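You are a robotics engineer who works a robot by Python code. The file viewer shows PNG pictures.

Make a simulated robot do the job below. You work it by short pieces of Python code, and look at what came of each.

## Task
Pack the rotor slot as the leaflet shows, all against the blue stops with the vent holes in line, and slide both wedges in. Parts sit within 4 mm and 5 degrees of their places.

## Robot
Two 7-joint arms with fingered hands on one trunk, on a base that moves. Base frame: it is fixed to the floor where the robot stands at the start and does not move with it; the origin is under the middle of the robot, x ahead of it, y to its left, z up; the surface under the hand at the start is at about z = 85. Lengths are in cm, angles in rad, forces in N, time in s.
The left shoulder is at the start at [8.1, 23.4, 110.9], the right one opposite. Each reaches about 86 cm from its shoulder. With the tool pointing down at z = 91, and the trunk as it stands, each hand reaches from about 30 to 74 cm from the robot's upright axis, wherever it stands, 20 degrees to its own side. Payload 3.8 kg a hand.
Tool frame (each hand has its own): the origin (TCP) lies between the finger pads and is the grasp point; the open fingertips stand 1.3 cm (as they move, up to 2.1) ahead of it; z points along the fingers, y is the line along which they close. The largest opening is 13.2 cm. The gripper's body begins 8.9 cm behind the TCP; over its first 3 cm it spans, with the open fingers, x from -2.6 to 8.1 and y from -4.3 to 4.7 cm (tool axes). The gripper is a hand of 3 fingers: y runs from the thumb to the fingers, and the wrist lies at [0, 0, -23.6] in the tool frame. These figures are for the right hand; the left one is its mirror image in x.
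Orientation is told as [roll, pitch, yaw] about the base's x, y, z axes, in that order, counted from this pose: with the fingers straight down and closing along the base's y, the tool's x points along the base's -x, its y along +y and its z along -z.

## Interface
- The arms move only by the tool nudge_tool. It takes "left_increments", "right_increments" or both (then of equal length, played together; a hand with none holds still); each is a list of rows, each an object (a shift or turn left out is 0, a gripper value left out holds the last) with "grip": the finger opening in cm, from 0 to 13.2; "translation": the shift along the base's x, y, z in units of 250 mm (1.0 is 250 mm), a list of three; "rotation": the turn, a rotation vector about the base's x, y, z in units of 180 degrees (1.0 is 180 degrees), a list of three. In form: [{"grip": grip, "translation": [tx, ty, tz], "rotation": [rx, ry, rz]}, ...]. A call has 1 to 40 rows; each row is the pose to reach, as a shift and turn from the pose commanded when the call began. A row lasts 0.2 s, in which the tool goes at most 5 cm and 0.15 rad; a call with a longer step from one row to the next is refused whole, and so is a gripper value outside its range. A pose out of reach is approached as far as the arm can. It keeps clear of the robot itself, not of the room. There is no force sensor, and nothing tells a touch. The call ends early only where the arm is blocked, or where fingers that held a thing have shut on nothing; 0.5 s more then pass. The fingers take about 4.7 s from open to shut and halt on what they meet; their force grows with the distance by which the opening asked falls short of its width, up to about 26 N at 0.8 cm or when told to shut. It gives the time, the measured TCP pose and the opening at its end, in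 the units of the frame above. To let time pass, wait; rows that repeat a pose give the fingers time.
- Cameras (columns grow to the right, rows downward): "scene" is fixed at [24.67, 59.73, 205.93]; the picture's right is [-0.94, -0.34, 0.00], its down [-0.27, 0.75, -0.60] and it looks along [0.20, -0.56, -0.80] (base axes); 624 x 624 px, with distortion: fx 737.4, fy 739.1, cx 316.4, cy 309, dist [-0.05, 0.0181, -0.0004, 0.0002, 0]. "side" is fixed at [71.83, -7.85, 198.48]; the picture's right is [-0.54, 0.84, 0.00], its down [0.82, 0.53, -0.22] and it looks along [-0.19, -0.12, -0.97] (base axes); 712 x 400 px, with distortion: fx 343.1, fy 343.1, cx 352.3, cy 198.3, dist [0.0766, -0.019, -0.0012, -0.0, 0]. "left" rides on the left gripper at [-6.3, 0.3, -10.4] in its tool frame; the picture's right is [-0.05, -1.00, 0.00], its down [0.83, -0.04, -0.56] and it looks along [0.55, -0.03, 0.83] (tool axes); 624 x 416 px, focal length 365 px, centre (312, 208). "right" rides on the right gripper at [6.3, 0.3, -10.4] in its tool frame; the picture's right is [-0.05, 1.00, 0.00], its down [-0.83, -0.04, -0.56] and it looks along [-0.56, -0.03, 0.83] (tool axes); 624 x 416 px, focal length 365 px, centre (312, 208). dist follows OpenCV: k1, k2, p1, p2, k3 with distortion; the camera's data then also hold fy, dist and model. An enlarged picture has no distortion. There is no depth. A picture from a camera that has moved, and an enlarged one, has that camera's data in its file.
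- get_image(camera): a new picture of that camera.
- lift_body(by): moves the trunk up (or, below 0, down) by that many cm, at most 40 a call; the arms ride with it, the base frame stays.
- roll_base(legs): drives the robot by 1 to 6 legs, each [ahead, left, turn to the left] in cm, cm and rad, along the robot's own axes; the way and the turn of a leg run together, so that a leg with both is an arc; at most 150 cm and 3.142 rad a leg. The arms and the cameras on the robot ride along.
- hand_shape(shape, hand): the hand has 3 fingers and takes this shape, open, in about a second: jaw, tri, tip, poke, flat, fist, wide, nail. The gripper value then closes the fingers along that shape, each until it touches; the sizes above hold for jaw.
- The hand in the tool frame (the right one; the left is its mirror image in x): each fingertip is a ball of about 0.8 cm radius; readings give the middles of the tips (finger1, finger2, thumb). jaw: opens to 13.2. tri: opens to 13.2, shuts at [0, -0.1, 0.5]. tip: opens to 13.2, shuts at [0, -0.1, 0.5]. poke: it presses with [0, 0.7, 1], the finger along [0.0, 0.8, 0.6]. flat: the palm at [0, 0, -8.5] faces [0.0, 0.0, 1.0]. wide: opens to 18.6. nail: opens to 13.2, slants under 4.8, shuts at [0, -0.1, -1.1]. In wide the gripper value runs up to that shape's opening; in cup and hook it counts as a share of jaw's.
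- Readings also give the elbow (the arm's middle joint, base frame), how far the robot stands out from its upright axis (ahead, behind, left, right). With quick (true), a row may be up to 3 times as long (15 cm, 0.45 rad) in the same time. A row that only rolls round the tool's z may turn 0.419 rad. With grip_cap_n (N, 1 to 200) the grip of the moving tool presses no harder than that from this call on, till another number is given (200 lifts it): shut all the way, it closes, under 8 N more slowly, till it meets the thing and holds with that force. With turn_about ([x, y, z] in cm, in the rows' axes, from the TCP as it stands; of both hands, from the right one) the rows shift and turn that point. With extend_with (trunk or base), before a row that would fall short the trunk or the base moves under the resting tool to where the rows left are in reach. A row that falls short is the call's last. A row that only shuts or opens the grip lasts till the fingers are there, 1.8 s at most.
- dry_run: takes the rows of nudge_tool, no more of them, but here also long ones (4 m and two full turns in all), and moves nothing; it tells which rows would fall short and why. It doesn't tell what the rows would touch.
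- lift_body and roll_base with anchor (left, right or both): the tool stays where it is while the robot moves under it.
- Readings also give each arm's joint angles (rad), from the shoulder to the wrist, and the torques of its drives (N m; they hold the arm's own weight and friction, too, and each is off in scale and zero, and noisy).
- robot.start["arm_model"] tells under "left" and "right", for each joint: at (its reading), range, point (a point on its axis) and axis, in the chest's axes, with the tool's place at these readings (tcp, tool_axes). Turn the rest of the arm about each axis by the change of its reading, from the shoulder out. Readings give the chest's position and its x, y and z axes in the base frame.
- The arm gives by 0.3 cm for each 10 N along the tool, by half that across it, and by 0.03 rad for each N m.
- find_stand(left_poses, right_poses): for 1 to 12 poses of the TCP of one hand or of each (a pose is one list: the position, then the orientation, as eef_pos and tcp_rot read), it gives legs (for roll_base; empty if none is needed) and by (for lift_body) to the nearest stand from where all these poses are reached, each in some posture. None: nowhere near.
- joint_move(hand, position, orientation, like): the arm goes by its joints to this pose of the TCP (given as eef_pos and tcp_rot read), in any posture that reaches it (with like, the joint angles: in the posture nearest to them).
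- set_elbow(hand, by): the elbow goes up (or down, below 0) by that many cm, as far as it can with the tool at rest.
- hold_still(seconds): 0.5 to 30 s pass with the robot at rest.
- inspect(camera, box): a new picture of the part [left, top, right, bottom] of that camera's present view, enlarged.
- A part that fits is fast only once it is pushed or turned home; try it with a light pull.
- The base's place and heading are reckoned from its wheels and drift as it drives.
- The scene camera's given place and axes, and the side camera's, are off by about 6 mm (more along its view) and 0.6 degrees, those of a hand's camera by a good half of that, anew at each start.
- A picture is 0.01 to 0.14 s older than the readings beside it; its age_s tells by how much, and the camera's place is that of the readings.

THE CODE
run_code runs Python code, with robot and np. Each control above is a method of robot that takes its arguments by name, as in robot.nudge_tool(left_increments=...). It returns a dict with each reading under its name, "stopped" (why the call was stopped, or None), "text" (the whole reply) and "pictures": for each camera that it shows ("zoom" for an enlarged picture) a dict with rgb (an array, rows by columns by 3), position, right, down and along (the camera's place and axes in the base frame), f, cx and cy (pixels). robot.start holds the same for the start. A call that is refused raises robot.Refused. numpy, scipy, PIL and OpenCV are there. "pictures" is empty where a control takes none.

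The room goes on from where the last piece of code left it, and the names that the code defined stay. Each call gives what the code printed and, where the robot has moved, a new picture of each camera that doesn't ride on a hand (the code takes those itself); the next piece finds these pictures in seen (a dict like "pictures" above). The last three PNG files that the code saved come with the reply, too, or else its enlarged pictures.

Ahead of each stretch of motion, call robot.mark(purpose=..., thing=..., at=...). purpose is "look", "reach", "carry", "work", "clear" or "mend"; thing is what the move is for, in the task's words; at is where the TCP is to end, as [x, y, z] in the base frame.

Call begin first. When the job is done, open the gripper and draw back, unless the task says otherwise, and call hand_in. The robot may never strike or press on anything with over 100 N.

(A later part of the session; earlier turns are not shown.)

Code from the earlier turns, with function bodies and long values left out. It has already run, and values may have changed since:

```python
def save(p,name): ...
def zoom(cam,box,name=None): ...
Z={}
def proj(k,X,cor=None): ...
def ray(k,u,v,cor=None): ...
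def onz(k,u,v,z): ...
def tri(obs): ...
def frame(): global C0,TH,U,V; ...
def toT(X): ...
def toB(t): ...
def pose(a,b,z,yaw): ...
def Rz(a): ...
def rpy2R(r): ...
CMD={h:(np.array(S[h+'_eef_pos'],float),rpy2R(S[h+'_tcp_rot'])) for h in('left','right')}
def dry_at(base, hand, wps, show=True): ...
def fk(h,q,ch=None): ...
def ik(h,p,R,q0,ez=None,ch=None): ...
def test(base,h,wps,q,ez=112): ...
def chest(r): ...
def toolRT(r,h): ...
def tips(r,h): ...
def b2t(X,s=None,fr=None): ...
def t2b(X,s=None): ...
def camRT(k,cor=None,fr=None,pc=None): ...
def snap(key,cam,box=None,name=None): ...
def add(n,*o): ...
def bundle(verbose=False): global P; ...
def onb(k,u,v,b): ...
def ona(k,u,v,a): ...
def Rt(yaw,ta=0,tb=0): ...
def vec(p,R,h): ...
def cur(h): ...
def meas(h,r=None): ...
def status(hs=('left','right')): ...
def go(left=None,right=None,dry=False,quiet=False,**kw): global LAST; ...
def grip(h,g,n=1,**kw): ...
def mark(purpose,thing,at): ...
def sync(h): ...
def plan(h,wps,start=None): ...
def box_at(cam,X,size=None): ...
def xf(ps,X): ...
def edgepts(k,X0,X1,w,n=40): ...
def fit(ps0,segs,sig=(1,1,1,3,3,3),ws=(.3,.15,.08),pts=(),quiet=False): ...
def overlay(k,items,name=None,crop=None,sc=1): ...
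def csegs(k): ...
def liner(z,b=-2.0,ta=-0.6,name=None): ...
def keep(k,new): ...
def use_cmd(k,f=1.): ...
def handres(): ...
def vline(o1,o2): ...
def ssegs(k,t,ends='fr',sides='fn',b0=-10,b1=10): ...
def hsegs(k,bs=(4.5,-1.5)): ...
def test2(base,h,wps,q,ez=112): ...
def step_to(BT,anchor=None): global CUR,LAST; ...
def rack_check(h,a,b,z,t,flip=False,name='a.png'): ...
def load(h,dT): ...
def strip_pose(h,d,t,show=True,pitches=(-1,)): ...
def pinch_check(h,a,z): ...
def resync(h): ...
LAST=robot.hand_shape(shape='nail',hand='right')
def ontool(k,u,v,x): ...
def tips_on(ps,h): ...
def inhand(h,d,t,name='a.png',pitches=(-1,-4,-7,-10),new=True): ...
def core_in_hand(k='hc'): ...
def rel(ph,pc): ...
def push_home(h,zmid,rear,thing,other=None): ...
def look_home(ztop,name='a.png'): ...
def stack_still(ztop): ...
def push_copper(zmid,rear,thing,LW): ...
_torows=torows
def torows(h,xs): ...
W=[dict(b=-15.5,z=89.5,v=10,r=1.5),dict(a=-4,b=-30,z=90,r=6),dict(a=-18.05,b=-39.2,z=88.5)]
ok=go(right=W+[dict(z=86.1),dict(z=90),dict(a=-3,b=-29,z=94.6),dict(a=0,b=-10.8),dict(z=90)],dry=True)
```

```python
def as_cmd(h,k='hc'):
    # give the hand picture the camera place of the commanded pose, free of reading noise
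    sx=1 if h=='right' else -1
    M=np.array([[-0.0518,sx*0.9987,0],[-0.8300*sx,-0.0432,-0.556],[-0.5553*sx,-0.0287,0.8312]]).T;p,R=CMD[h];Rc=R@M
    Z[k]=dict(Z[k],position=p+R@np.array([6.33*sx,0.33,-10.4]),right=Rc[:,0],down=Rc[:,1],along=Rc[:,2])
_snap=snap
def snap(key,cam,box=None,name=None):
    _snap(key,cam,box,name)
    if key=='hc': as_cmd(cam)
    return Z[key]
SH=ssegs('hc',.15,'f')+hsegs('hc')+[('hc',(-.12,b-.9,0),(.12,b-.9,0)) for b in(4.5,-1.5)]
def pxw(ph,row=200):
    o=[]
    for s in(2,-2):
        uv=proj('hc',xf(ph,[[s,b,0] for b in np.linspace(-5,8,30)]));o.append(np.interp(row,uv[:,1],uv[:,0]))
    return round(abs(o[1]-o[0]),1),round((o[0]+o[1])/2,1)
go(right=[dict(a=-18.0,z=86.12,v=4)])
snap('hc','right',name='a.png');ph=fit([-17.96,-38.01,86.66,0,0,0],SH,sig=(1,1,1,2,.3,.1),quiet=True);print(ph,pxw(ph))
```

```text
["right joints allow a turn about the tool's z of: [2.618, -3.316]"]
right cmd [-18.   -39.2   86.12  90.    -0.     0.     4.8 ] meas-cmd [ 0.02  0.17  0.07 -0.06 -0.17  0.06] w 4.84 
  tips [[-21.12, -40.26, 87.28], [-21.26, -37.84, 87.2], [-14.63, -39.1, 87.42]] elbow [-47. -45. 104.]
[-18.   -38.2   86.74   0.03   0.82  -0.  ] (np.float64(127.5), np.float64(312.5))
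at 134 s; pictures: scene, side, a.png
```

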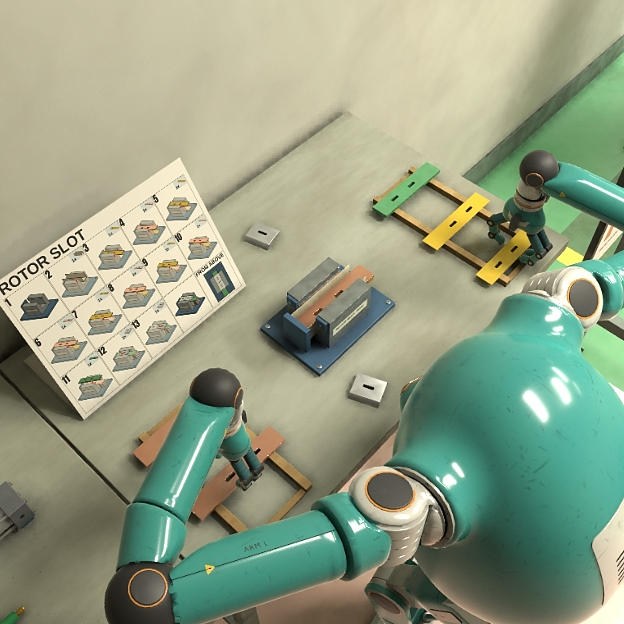

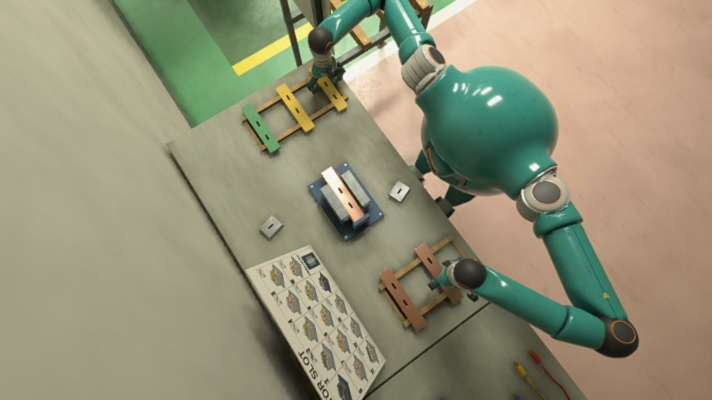

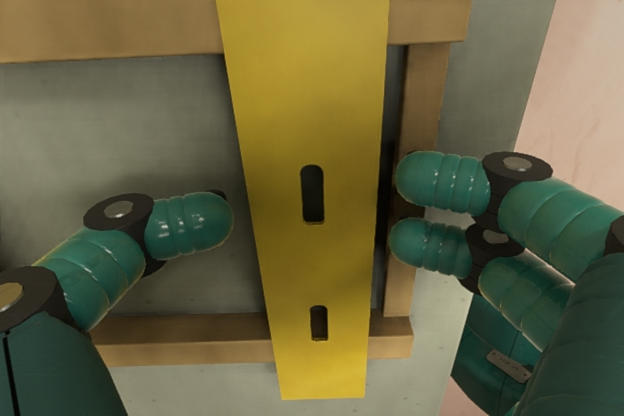

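```python
def nail_lift(thing,zplace):
    grip('right',1.0,grip_cap_n=6,quiet=True);w0=LAST['right_gripper_width']
    mark('carry',thing,[0,-10.8,zplace])
    go(right=[dict(z=cur('right')[2]+1.6,v=2.5)],quiet=True);ph=inhand('right',1.05,.15,pitches=(0.5,),name=None);print(w0,LAST['right_gripper_width'])
    assert 2.6<LAST['right_gripper_width']<3.45 and abs(ph[2]-cur('right')[2]-0.45)<0.25 and abs(ph[4])<2 and abs(ph[5])<3
nail_lift('third yellow strip',90.05)
W=[dict(z=90,v=8,r=1.5),dict(a=-3,b=-28,z=94.6,r=5,v=13),dict(a=-0.05,b=-10.8,z=94.6,v=11)]
assert go(right=W+[dict(z=90)],dry=True)
go(right=W)
ps,ph=strip_pose('right',1.05,.15,pitches=(0.5,),show=False);pc=core_in_hand();print('core',pc,'rel',rel(ph,pc));save(Z['hc'],'a.png')
```

```text
["right joints allow a turn about the tool's z of: [2.618, -3.316]"]
["right joints allow a turn about the tool's z of: [2.618, -3.316]"]
in hand [-17.92 -38.21  88.27   0.04   0.7   -1.55] rel [0.09 1.03 0.51] score 328
3.33 3.34
21 rows: ['every row is in reach']
["right joints allow a turn about the tool's z of: [2.094, -4.014]"]
right cmd [ -0.05 -10.8   94.6   90.    -0.     0.     1.  ] meas-cmd [ 0.04  0.14 -0.08 -0.06 -0.17  0.06] w 3.16 
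  tips [[-2.3, -11.87, 95.59], [-2.4, -9.44, 95.62], [2.67, -10.69, 95.75]] elbow [-17. -34. 125.]
in hand [ 0.05 -9.82 95.07  0.04  0.79 -1.25] rel [0.06 0.84 0.55] score 331
fixed [ 0.04 -9.68 95.01  0.07 -0.03 -1.16]
core [ 0.02  0.02 94.5   0.09  0.91 -0.1 ] rel [ 0.02 -9.83 95.1  -0.06 -0.12 -1.16]
at 141 s; pictures: scene, side, a.png
```

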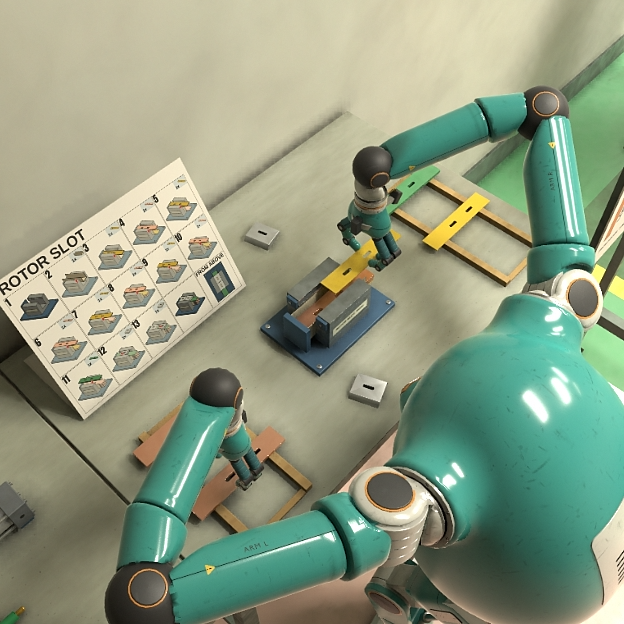

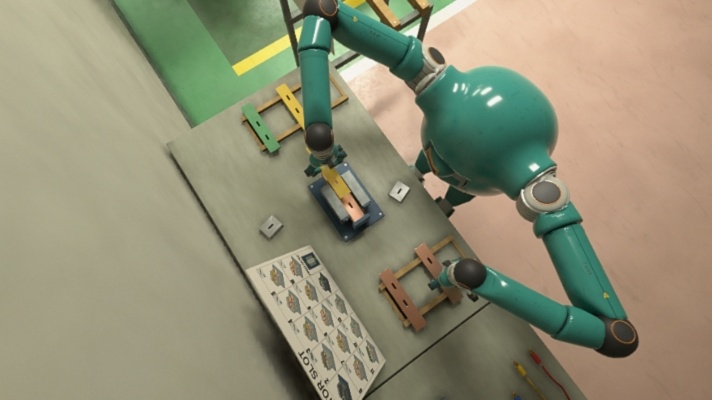

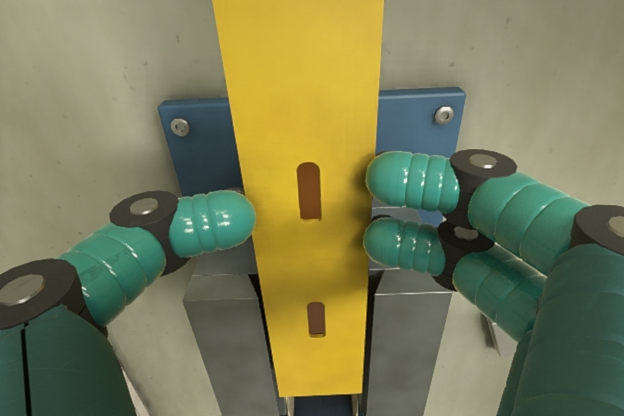

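```python
c=cur('right')
go(right=[dict(z=c[2]-4.52,v=3.5)],quiet=True)
p2=inhand('right',1.0,.15,pitches=(0.5,2.5),name=None)
assert abs(p2[4]-0.8)<1.3 and LAST['right_gripper_width']>2.8
grip('right',4.8,quiet=True)
push_home('right',90.35,-19.8,'third yellow strip');print(LAST['right_joint angles'])
look_home(90.35);snap('d5','side',box_at('side',[0,0,90]),'b.png')
```

```text
["right joints allow a turn about the tool's z of: [2.094, -4.014]"]
in hand [ 0.05 -9.82 90.55  0.09  0.78 -1.46] rel [0.1  0.9  0.53] score 329
["right joints allow a turn about the tool's z of: [2.094, -4.014]"]
["right joints allow a turn about the tool's z of: [2.094, -4.014]"]
right cmd [  2.6  -13.43  89.25  90.    -0.     0.     4.8 ] meas-cmd [ 0.04  0.01  0.06 -0.06 -0.17  0.06] w 4.86 
  tips [[-0.56, -14.67, 90.33], [-0.57, -12.18, 90.4], [6.06, -13.44, 90.53]] elbow [-16. -34. 123.]
[-0.661, 2.375, 1.007, 1.916, -1.199, 1.18, 0.948]
home [ 0.08 -1.45]
at 149 s; pictures: scene, side, a.png, b.png
```

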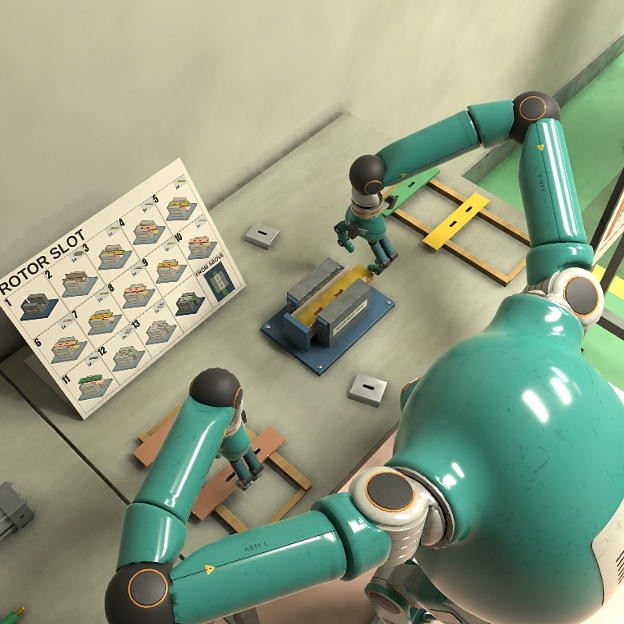

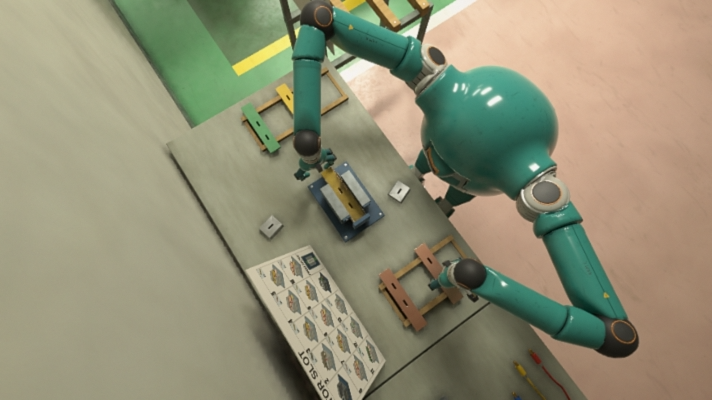

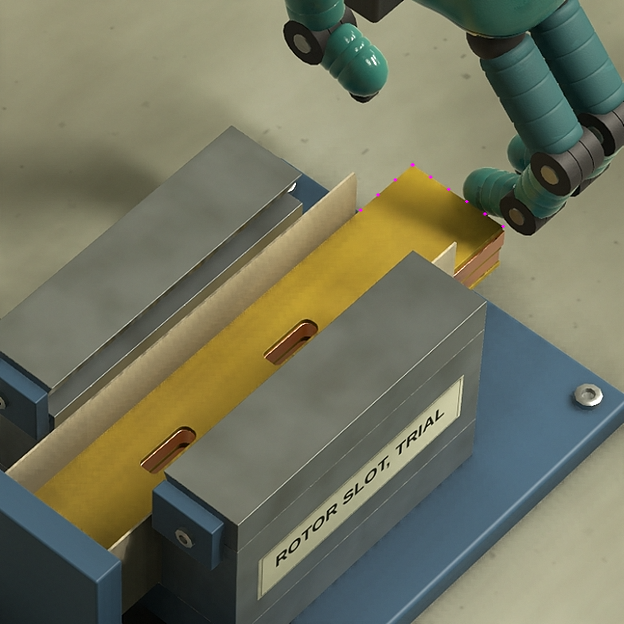

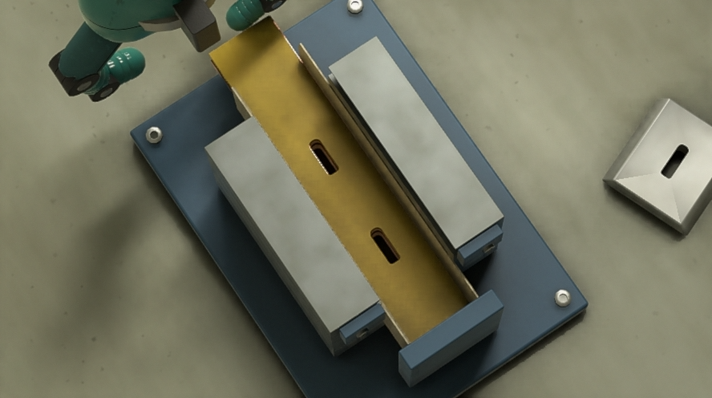

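```python
def left_lift(a,b,thing,zplace):
    mark('reach',thing,[a,b,87.2])
    LW=[dict(a=a,b=b,z=87.2,v=5)];RW=[dict(b=-16,z=cur('right')[2]+.5,v=10,r=1.5),dict(b=-33,z=90.5)]
    assert go(left=LW,right=RW,dry=True);go(left=LW,right=RW,quiet=True);pinch_check('left',a+0.04,86.78)
    grip('left',2.6,grip_cap_n=200,quiet=True)
    assert 3.35<LAST['left_gripper_width']<4.1
    mark('carry',thing,[0,-10.75,zplace])
    go(left=[dict(z=89.5,v=3)],quiet=True);ph=inhand('left',1.0,.8,pitches=(-1,-2.5,-4));print(tips_on(ph,'left'),LAST['left_gripper_width']);return ph
ph=left_lift(-11.05,36.95,'third copper strip',91.3)
```

```text
9 rows: ['every row is in reach']
["left joints allow a turn about the tool's z of: [4.014, -1.745]", "right joints allow a turn about the tool's z of: [2.443, -3.316]"]
off -0.07 0.01
["left joints allow a turn about the tool's z of: [4.014, -1.745]"]
["left joints allow a turn about the tool's z of: [4.014, -1.745]"]
in hand [-11.09  36.09  89.33 179.94   1.82  -0.18] rel [ 0.01 -0.78 -0.27] score 338
[[2.43, -1.96, -0.26], [2.47, 0.48, -0.2], [-2.41, -0.79, -0.11]] 3.53
at 153 s; pictures: scene, side, a.png
```

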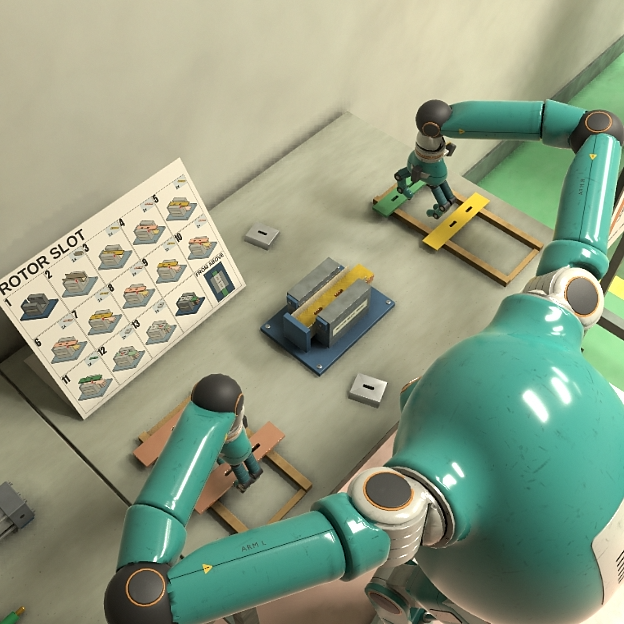

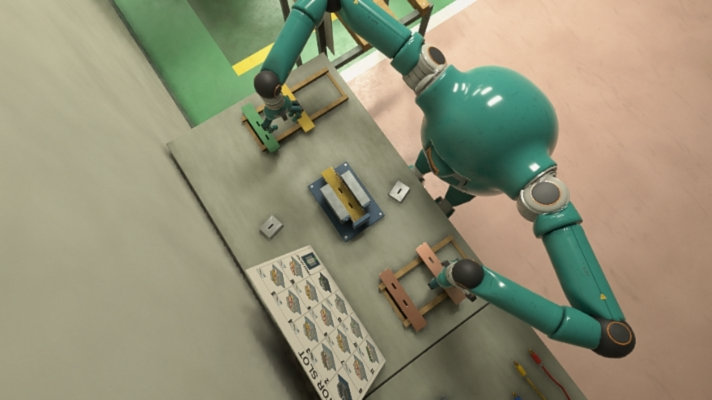

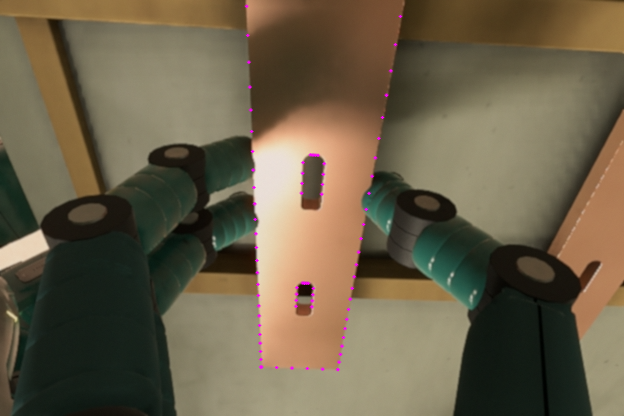

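```python
def left_carry(a0):
    W=[dict(a=a0+1,b=34,z=97.3,yaw=65,v=8,w=32,r=4),dict(a=-2,b=14,yaw=-10,v=12,w=32,r=8),dict(a=0.04,b=-10.72,z=96.5,yaw=-90.2,ta=1.8,v=12,w=32)]
    assert go(left=W+[dict(z=91)],dry=True)
    go(left=W)
    ps,ph=strip_pose('left',0.9,.8,pitches=(-1,-2.5),show=False);pc=core_in_hand();r=rel(ph,pc);print('core',pc,'rel',r);save(Z['hc'],'a.png');return ps,r
ps,rl=left_carry(-11)
```

```text
34 rows: ['every row is in reach']
["left joints allow a turn about the tool's z of: [1.047, -4.887]"]
left cmd [  0.04 -10.72  96.5  -90.2    1.8    0.     2.6 ] meas-cmd [-0.19 -0.02 -0.08  0.23 -0.6   0.23] w 3.51 
  tips [[2.25, -11.92, 95.91], [2.3, -9.48, 95.96], [-2.77, -10.7, 96.01]] elbow [-12.  16. 116.]
in hand [ 0.03 -9.86 96.34 -0.39 -0.28 -0.05] rel [ 0.19  0.88 -0.08] score 304
fixed [-0.17 -9.81 96.39  0.03 -1.21  0.02]
core [ 0.21  0.04 94.49 -0.13  1.68 -0.74] rel [-0.12 -9.84 96.52 -0.27 -1.97  0.69]
at 160 s; pictures: scene, side, a.png
```

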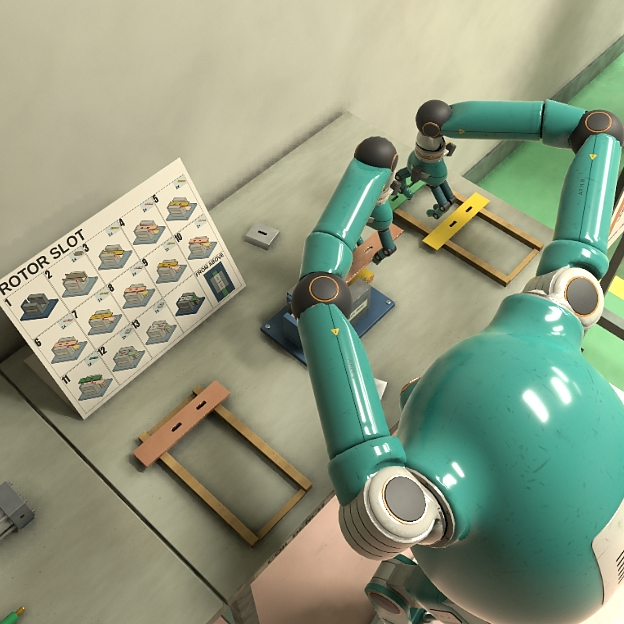

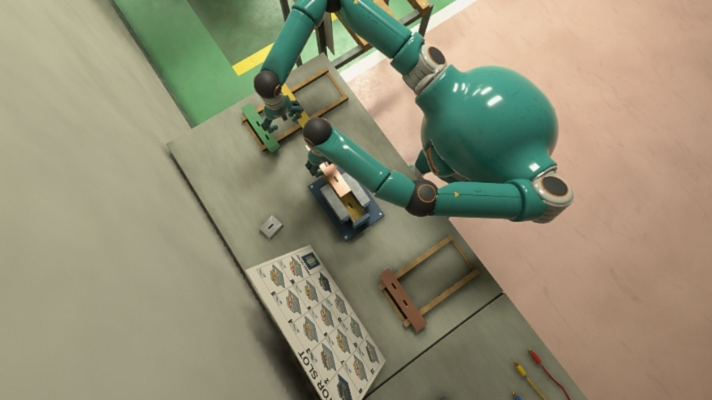

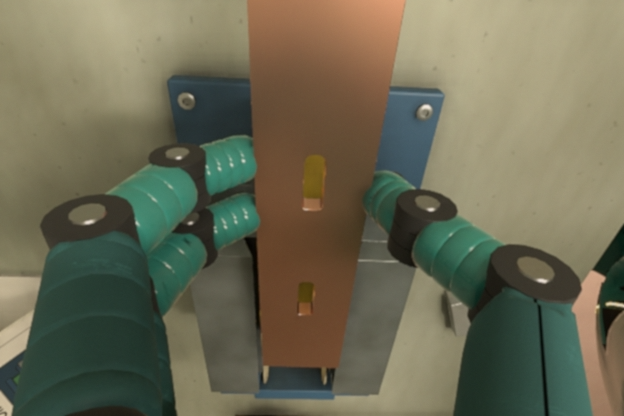

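```python
c=cur('left')
go(left=[dict(a=c[0]+0.16,yaw=c[3]+0.1,ta=2.4,z=c[2]-2,v=4),dict(z=c[2]-5.15,v=3)])
p2=inhand('left',0.9,.8,pitches=(-1.5,-3))
snap('d5','side',box_at('side',[0,-6,90]),'b.png')
```

```text
["left joints allow a turn about the tool's z of: [1.047, -4.887]"]
left cmd [  0.2  -10.72  91.35 -90.1    2.4   -0.     2.6 ] meas-cmd [-0.05 -0.03  0.16  0.42 -0.51  0.01] w 3.49 
  tips [[2.57, -11.91, 90.99], [2.61, -9.48, 91.07], [-2.46, -10.72, 91.09]] elbow [-12.  16. 114.]
in hand [ 0.17 -9.18 90.45  0.1   2.51  0.11] rel [ 0.02  1.57 -1.06] score 277
at 162 s; pictures: scene, side, a.png, b.png
```

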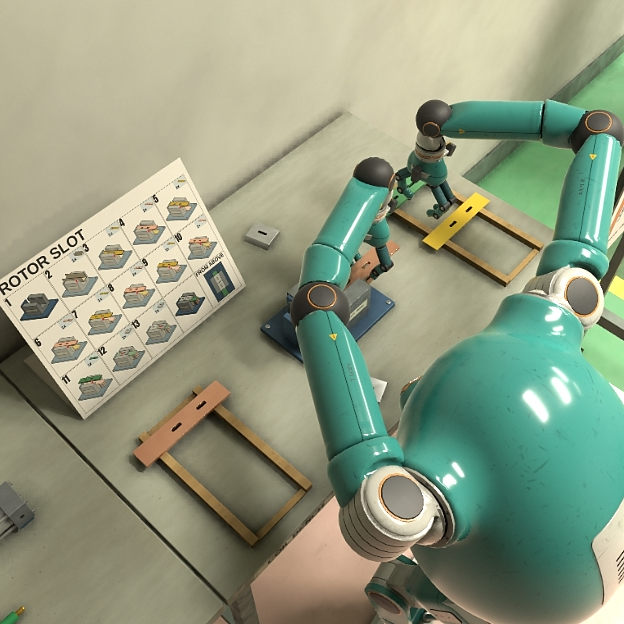

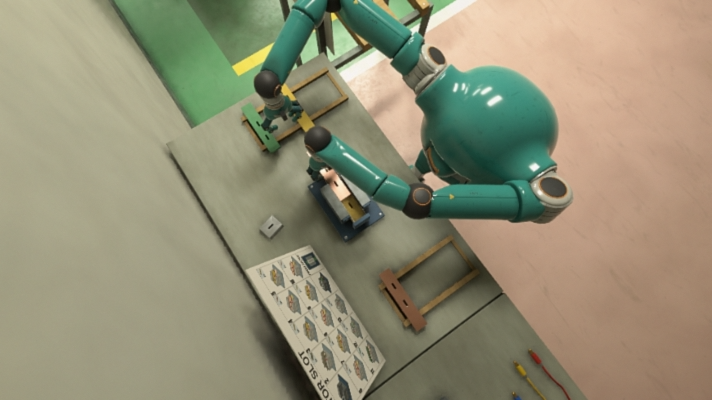

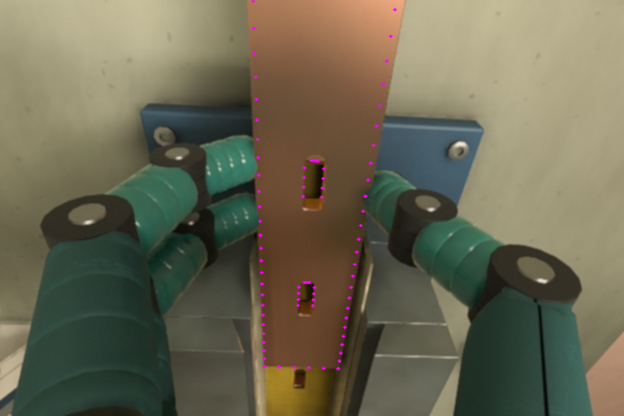

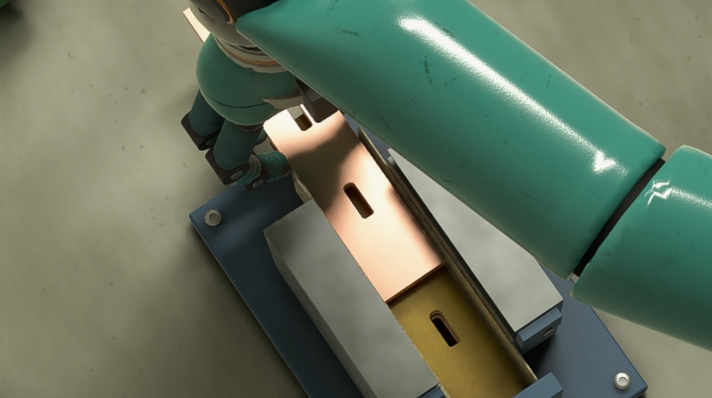

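```python
mark('clear','third copper strip',[0,-10.75,98])
grip('left',4.9,quiet=True);assert stack_still(90.35)
push_copper(90.8,-19.85,'third copper strip',[dict(a=1,b=16,z=97,yaw=10,r=6),dict(a=2.92,b=36.95,z=91,yaw=90)])
look_home(91.15);e=rack_check('left',2.94,35.97,87.28,.8,flip=True,name='c.png');print(LAST['right_joint angles'])
```

```text
["left joints allow a turn about the tool's z of: [1.047, -4.887]"]
under [ 0.07 -1.31]
29 rows: ['every row is in reach']
["left joints allow a turn about the tool's z of: [3.84, -2.094]", "right joints allow a turn about the tool's z of: [2.094, -4.014]"]
left cmd [ 2.92 36.95 91.   90.   -0.   -0.    4.9 ] meas-cmd [-0.18 -0.03 -0.06  0.34  0.11  0.12] w 4.84 
  tips [[-0.49, 38.14, 90.34], [-0.55, 35.71, 90.31], [6.09, 36.97, 90.55]] elbow [-19.  58. 116.]
right cmd [  2.6 -13.4  89.7  90.   -0.    0.    4.8] meas-cmd [-0.03 -0.02  0.    0.06 -0.11  0.06] w 4.86 
  tips [[-0.62, -14.67, 90.72], [-0.64, -12.18, 90.79], [6.0, -13.43, 90.92]] elbow [-16. -35. 123.]
home [-0.03 -1.44]
seen - known [ 0.13  0.12 -0.   -0.22]
[-0.654, 2.37, 1.012, 1.918, -1.196, 1.189, 0.946]
at 170 s; pictures: scene, side, a.png, c.png
```

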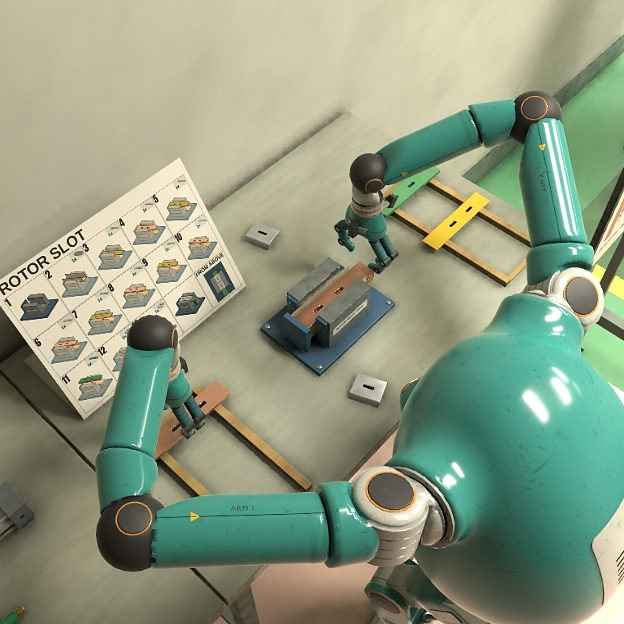

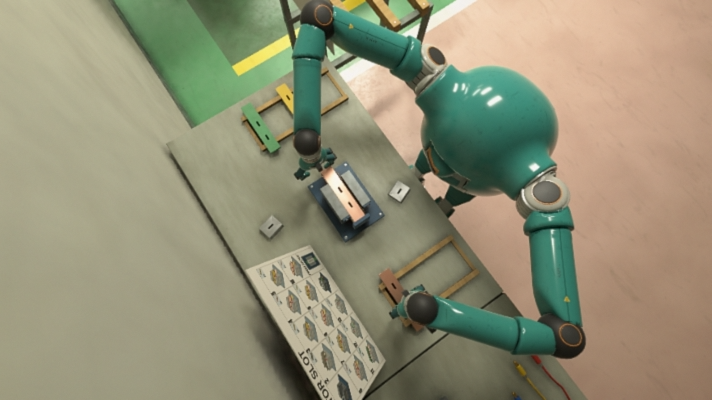

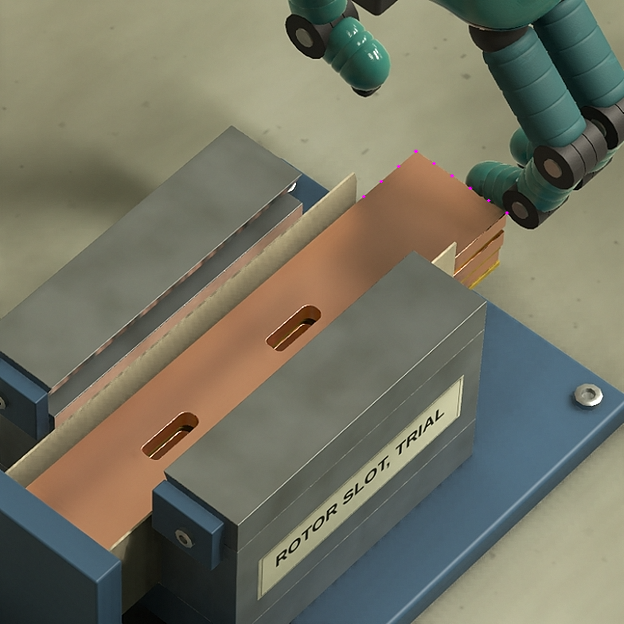

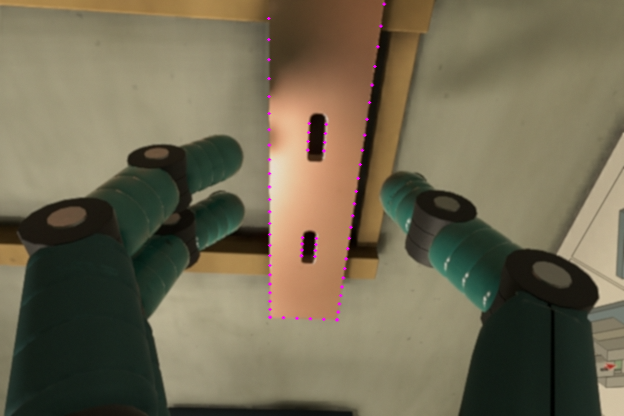

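```python
mark('reach','fourth yellow strip',[-3.9,-36.85,86.1])
W=[dict(b=-17,z=90.5,v=10,r=1.5),dict(a=-3.9,b=-36.8,z=89,yaw=270,r=1),dict(z=88,v=5)]
ok=go(right=W+[dict(z=86.1),dict(z=90),dict(a=-1,b=-24,z=94.6,yaw=120),dict(a=0,b=-10.8,yaw=90),dict(z=91)],dry=True)
if ok:
    go(right=W);print(LAST['right_joint angles']);e=rack_check('right',-3.97,-38.03,86.66,.15,flip=True)
```

```text
55 rows: ['every row is in reach']
["right joints allow a turn about the tool's z of: [5.76, -0.175]"]
right cmd [ -3.9 -36.8  88.  270.   -0.    0.    4.8] meas-cmd [-0.05 -0.09  0.05 -0.08 -0.   -0.23] w 4.84 
  tips [[-0.75, -35.65, 89.07], [-0.75, -38.14, 89.15], [-7.37, -36.87, 89.26]] elbow [-32. -46. 116.]
[-0.695, 1.707, 1.0, 1.922, -1.419, 1.405, -2.724]
seen - known [-0.09 -0.09  0.    0.04]
at 176 s; pictures: scene, side, a.png
```

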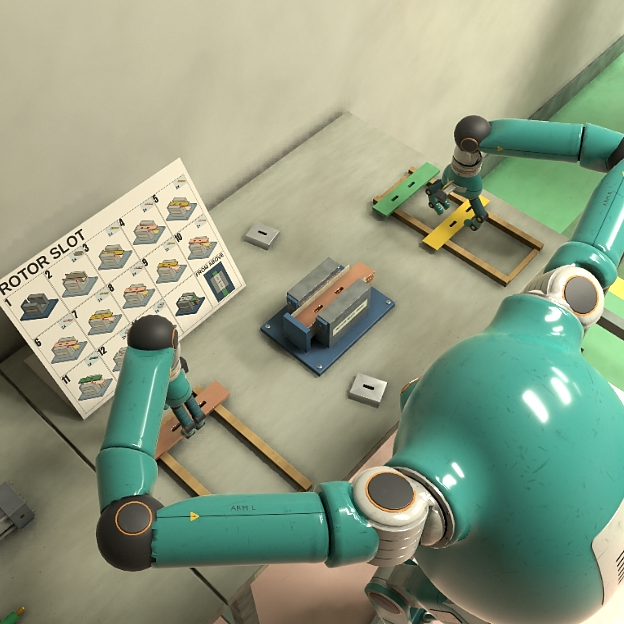

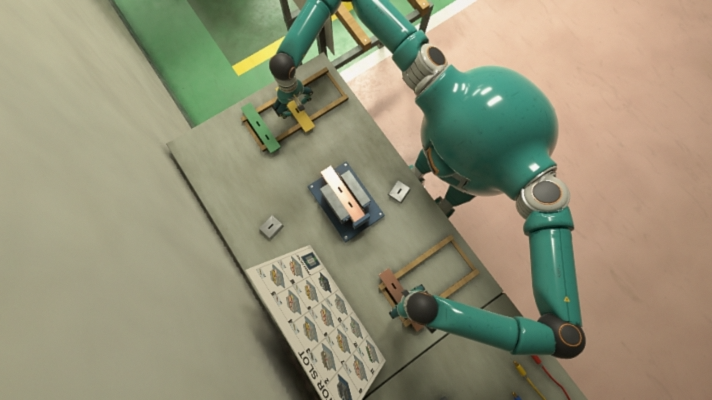

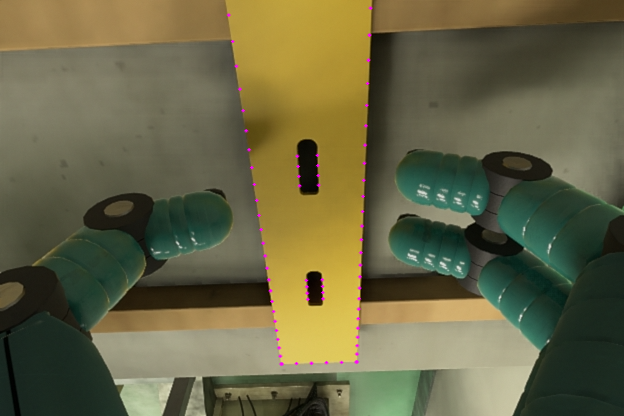

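```python
go(right=[dict(a=-4.0,b=-36.9,z=86.12,v=4)],quiet=True)
snap('hc','right');ph=fit([-4.05,-38.05,86.66,180,0,0],SH,sig=(1,1,1,2,.3,.1),quiet=True);print(ph,pxw(ph))
assert abs(pxw(ph)[0]-127.5)<1.7 and abs(pxw(ph)[1]-311)<8
nail_lift('fourth yellow strip',91)
W=[dict(z=90.5,yaw=262,v=8,r=1.5),dict(a=-1,b=-24,z=94.8,yaw=125,r=4,v=13,w=35),dict(a=-0.05,b=-10.8,z=94.6,yaw=90,v=11,w=35)]
assert go(right=W+[dict(z=91)],dry=True)
go(right=W)
ps,ph=strip_pose('right',1.05,.15,pitches=(0.5,),show=False);pc=core_in_hand();print('core',pc,'rel',rel(ph,pc));save(Z['hc'],'a.png')
```

```text
["right joints allow a turn about the tool's z of: [5.76, -0.175]"]
[ -4.03 -37.79  86.85 180.12  -0.5    0.  ] (np.float64(129.1), np.float64(311.3))
["right joints allow a turn about the tool's z of: [5.76, -0.175]"]
["right joints allow a turn about the tool's z of: [5.76, -0.175]"]
in hand [ -4.08 -37.83  88.24 180.01  -0.77   1.47] rel [-0.08 -0.88  0.57] score 333
3.32 3.13
31 rows: ['every row is in reach']
Traceback (most recent call last):
  File "code82", line 7, in <module>
    go(right=W)
    ~~^^^^^^^^^
  File "code22", line 53, in go
    r=robot.nudge_tool(**{h+'_increments':torows(h,X[h][i:i+m]) for h in X},**kw); LAST=r
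Refused: row 24 steps farther than a row can; nothing moved
at 180 s; pictures: scene, side
```

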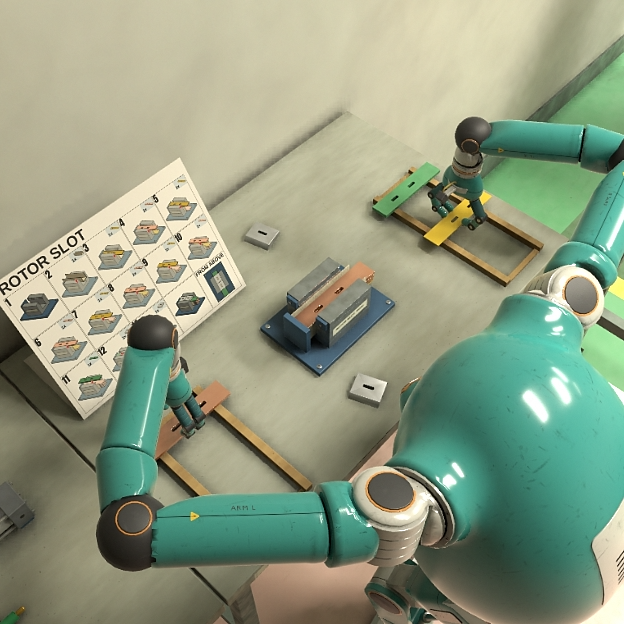

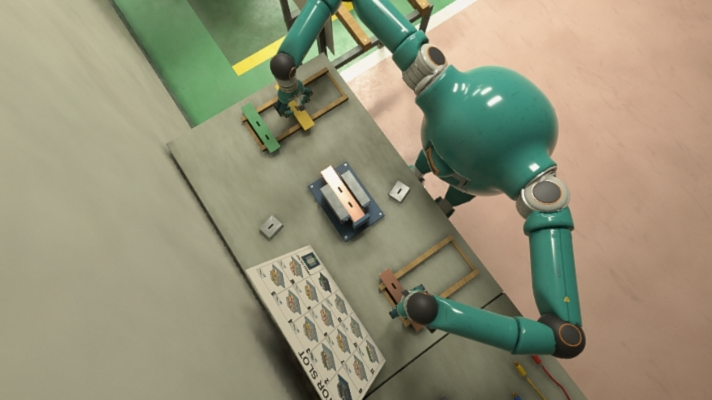

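```python
_plan2=plan
def plan(h,wps,start=None):
    xs=np.array(_plan2(h,wps,start));x0=cur(h) if start is None else np.array(start)
    for it in range(30):
        X=np.vstack([x0,xs]);d=np.diff(X,axis=0)
        if np.linalg.norm(d[:,:3],axis=1).max()<4.6 and np.linalg.norm(d[:,3:6],axis=1).max()<8.3: break
        xs[:-1,:6]=(X[:-2,:6]+2*X[1:-1,:6]+X[2:,:6])/4
    return list(xs)
W=[dict(z=90.5,yaw=262,v=8,r=1),dict(a=-1,b=-22,z=94.8,yaw=145,r=3,v=13,w=35),dict(a=-0.05,b=-10.8,z=94.6,yaw=90,v=11,w=35)]
assert go(right=W+[dict(z=91)],dry=True)
go(right=W)
ps,ph=strip_pose('right',1.0,.15,pitches=(0.5,),show=False);pc=core_in_hand();print('core',pc,'rel',rel(ph,pc));save(Z['hc'],'a.png')
```

```text
30 rows: ['every row is in reach']
["right joints allow a turn about the tool's z of: [2.094, -4.014]"]
right cmd [ -0.05 -10.8   94.6   90.    -0.     0.     1.  ] meas-cmd [-0.08  0.15  0.06 -0.   -0.06  0.11] w 3.06 
  tips [[-2.43, -11.81, 95.75], [-2.4, -9.45, 95.72], [2.51, -10.71, 95.82]] elbow [-17. -35. 124.]
in hand [ 0.05 -9.87 95.04 -0.    0.91  0.05] rel [0.18 0.77 0.38] score 327
fixed [ 0.03 -9.64 95.    0.24  0.1   0.09]
core [ 0.05 -0.1  94.49 -0.09  0.81 -0.22] rel [ 0.01 -9.77 95.07  0.08  0.1   0.27]
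at 186 s; pictures: scene, side, a.png
```

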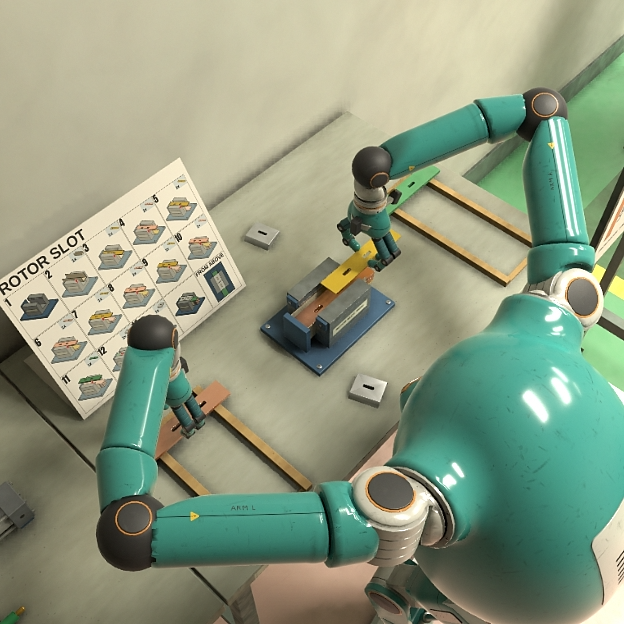

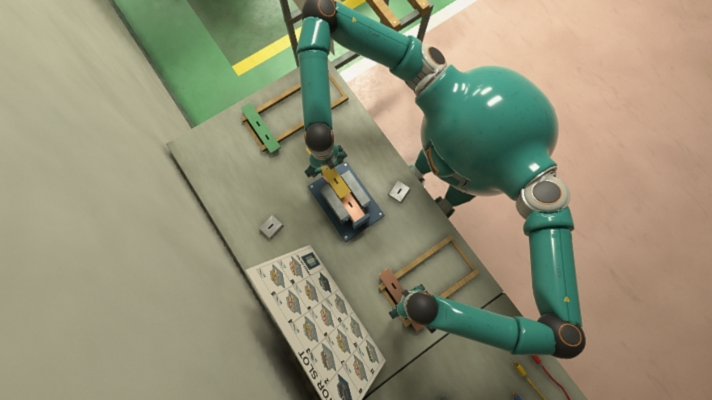

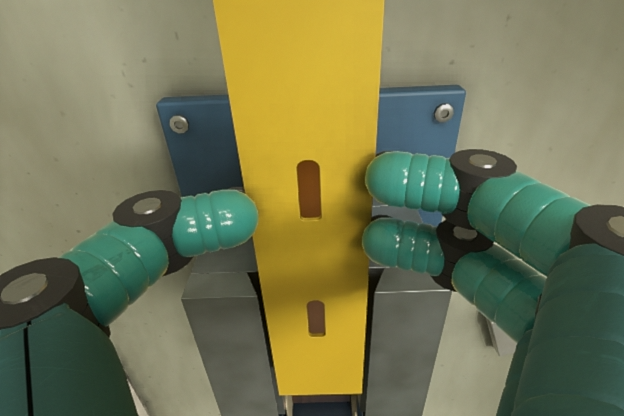

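```python
c=cur('right')
go(right=[dict(z=c[2]-3.5,yaw=89.88,v=3.5)],quiet=True)
p2=inhand('right',1.0,.15,pitches=(0.5,2.5),name=None)
assert abs(p2[4]-0.8)<1.3 and LAST['right_gripper_width']>2.6
grip('right',4.8,quiet=True)
push_home('right',91.3,-19.8,'fourth yellow strip')
ps=look_home(91.3)
```

```text
["right joints allow a turn about the tool's z of: [2.094, -4.014]"]
in hand [ 0.02 -9.88 91.58 -0.11  0.93 -1.5 ] rel [0.09 0.87 0.5 ] score 325
["right joints allow a turn about the tool's z of: [2.094, -4.014]"]
["right joints allow a turn about the tool's z of: [2.094, -4.014]"]
right cmd [  2.6  -13.43  90.2   90.    -0.     0.     4.8 ] meas-cmd [-0.14 -0.02  0.14  0.28 -0.12  0.17] w 4.89 
  tips [[-0.75, -14.59, 91.4], [-0.74, -12.27, 91.5], [5.78, -13.4, 91.6]] elbow [-16. -35. 123.]
home [-0.04 -1.49]
at 194 s; pictures: scene, side, a.png
```

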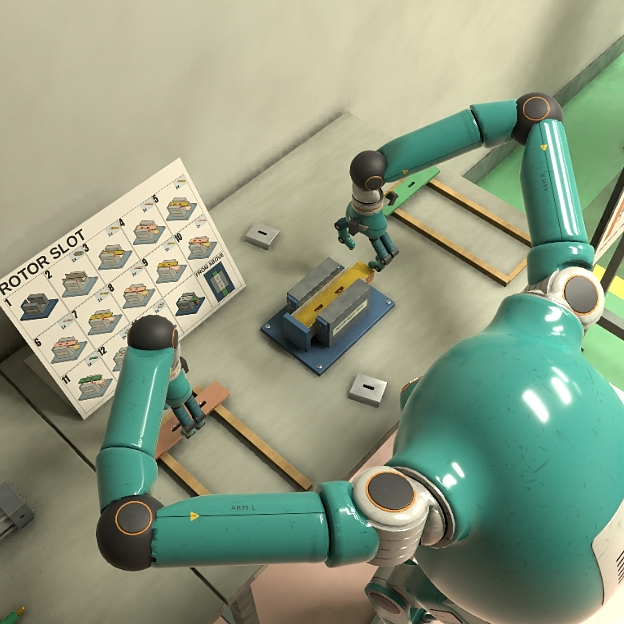

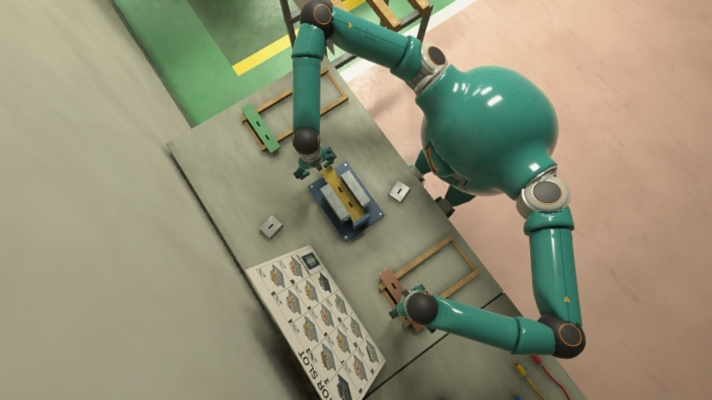

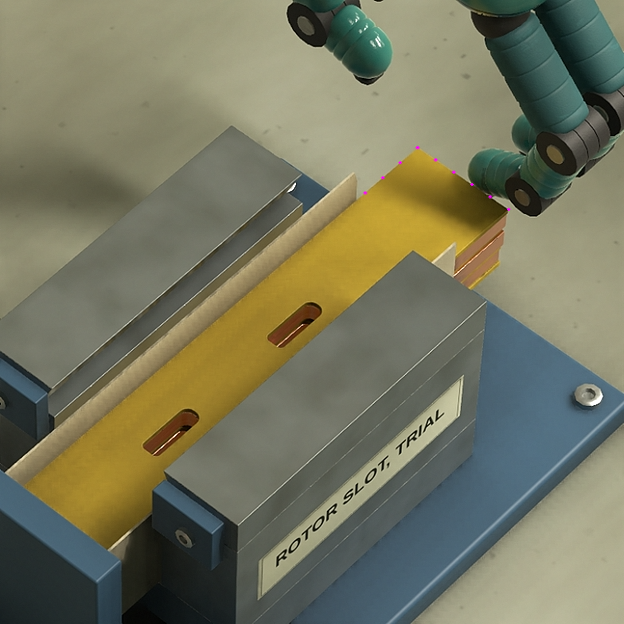

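```python
ph=left_lift(3.05,37.05,'fourth copper strip',92.3)
assert abs(ph[4])<4.5
ps,rl=left_carry(1)
```

```text
9 rows: ['every row is in reach']
["left joints allow a turn about the tool's z of: [3.84, -2.094]", "right joints allow a turn about the tool's z of: [2.443, -3.316]"]
off -0.09 -0.12
["left joints allow a turn about the tool's z of: [3.84, -2.094]"]
["left joints allow a turn about the tool's z of: [3.84, -2.094]"]
in hand [  2.95  36.1   89.39 179.92   1.9   -0.28] rel [ 0.03 -0.82 -0.16] score 338
[[2.68, -2.05, -0.36], [2.67, 0.43, -0.3], [-2.44, -0.89, -0.16]] 3.62
34 rows: ['every row is in reach']
["left joints allow a turn about the tool's z of: [1.047, -4.887]"]
left cmd [  0.04 -10.72  96.5  -90.2    1.8   -0.     2.6 ] meas-cmd [-0.14 -0.1   0.1   0.12 -0.6   0.11] w 3.57 
  tips [[2.54, -12.06, 96.1], [2.54, -9.58, 96.14], [-2.57, -10.87, 96.33]] elbow [-12.  16. 116.]
in hand [ 0.1  -9.7  96.28 -0.28  0.26  0.17] rel [ 0.2   1.11 -0.32] score 319
fixed [-0.02 -9.78 96.5  -0.12 -1.07  0.25]
core [ 0.11  0.12 94.45 -0.12  1.86 -0.67] rel [ 0.04 -9.76 96.53 -0.16 -1.6   0.84]
at 205 s; pictures: scene, side, a.png
```

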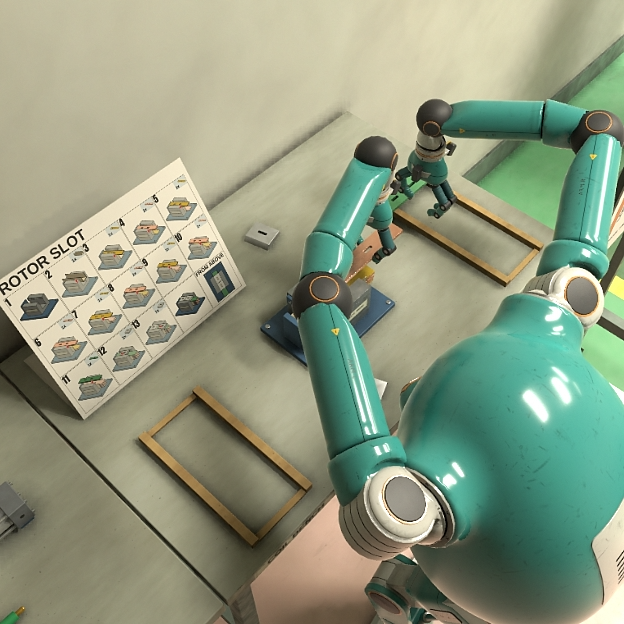

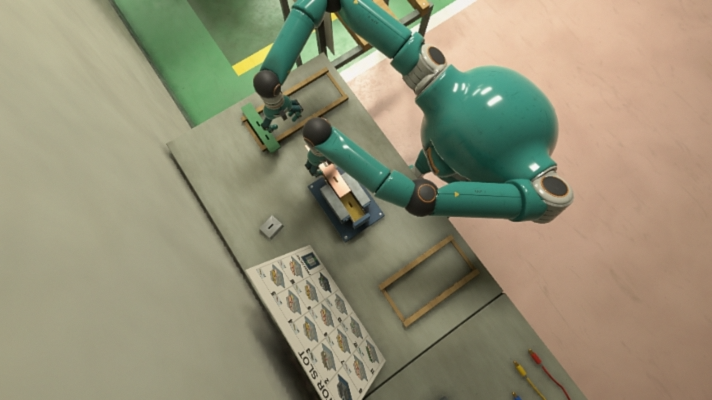

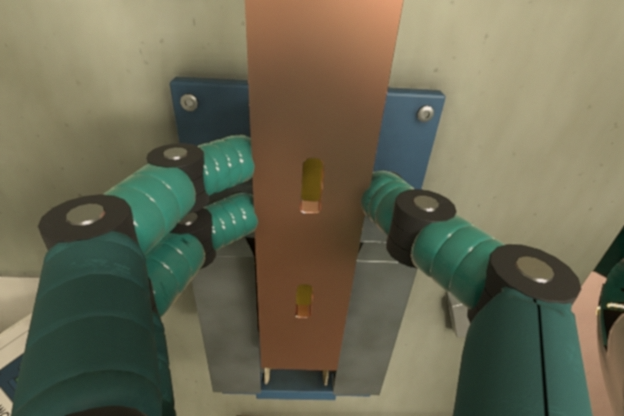

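```python
c=cur('left');I0=Z['hc']['rgb'].astype(float)
go(left=[dict(a=c[0]+0.0,yaw=c[3]+0.1,ta=2.4,z=c[2]-2,v=4),dict(z=c[2]-4.3,v=3)])
snap('hc','left',name='a.png');snap('d5','side',box_at('side',[0,-6,90]),'b.png')
```

```text
["left joints allow a turn about the tool's z of: [1.047, -4.887]"]
left cmd [  0.04 -10.72  92.2  -90.1    2.4   -0.     2.6 ] meas-cmd [-0.02  0.03  0.15  0.07 -0.51 -0.  ] w 3.56 
  tips [[2.66, -11.93, 91.84], [2.66, -9.45, 91.91], [-2.45, -10.74, 92.08]] elbow [-12.  16. 114.]
at 207 s; pictures: scene, side, a.png, b.png
```

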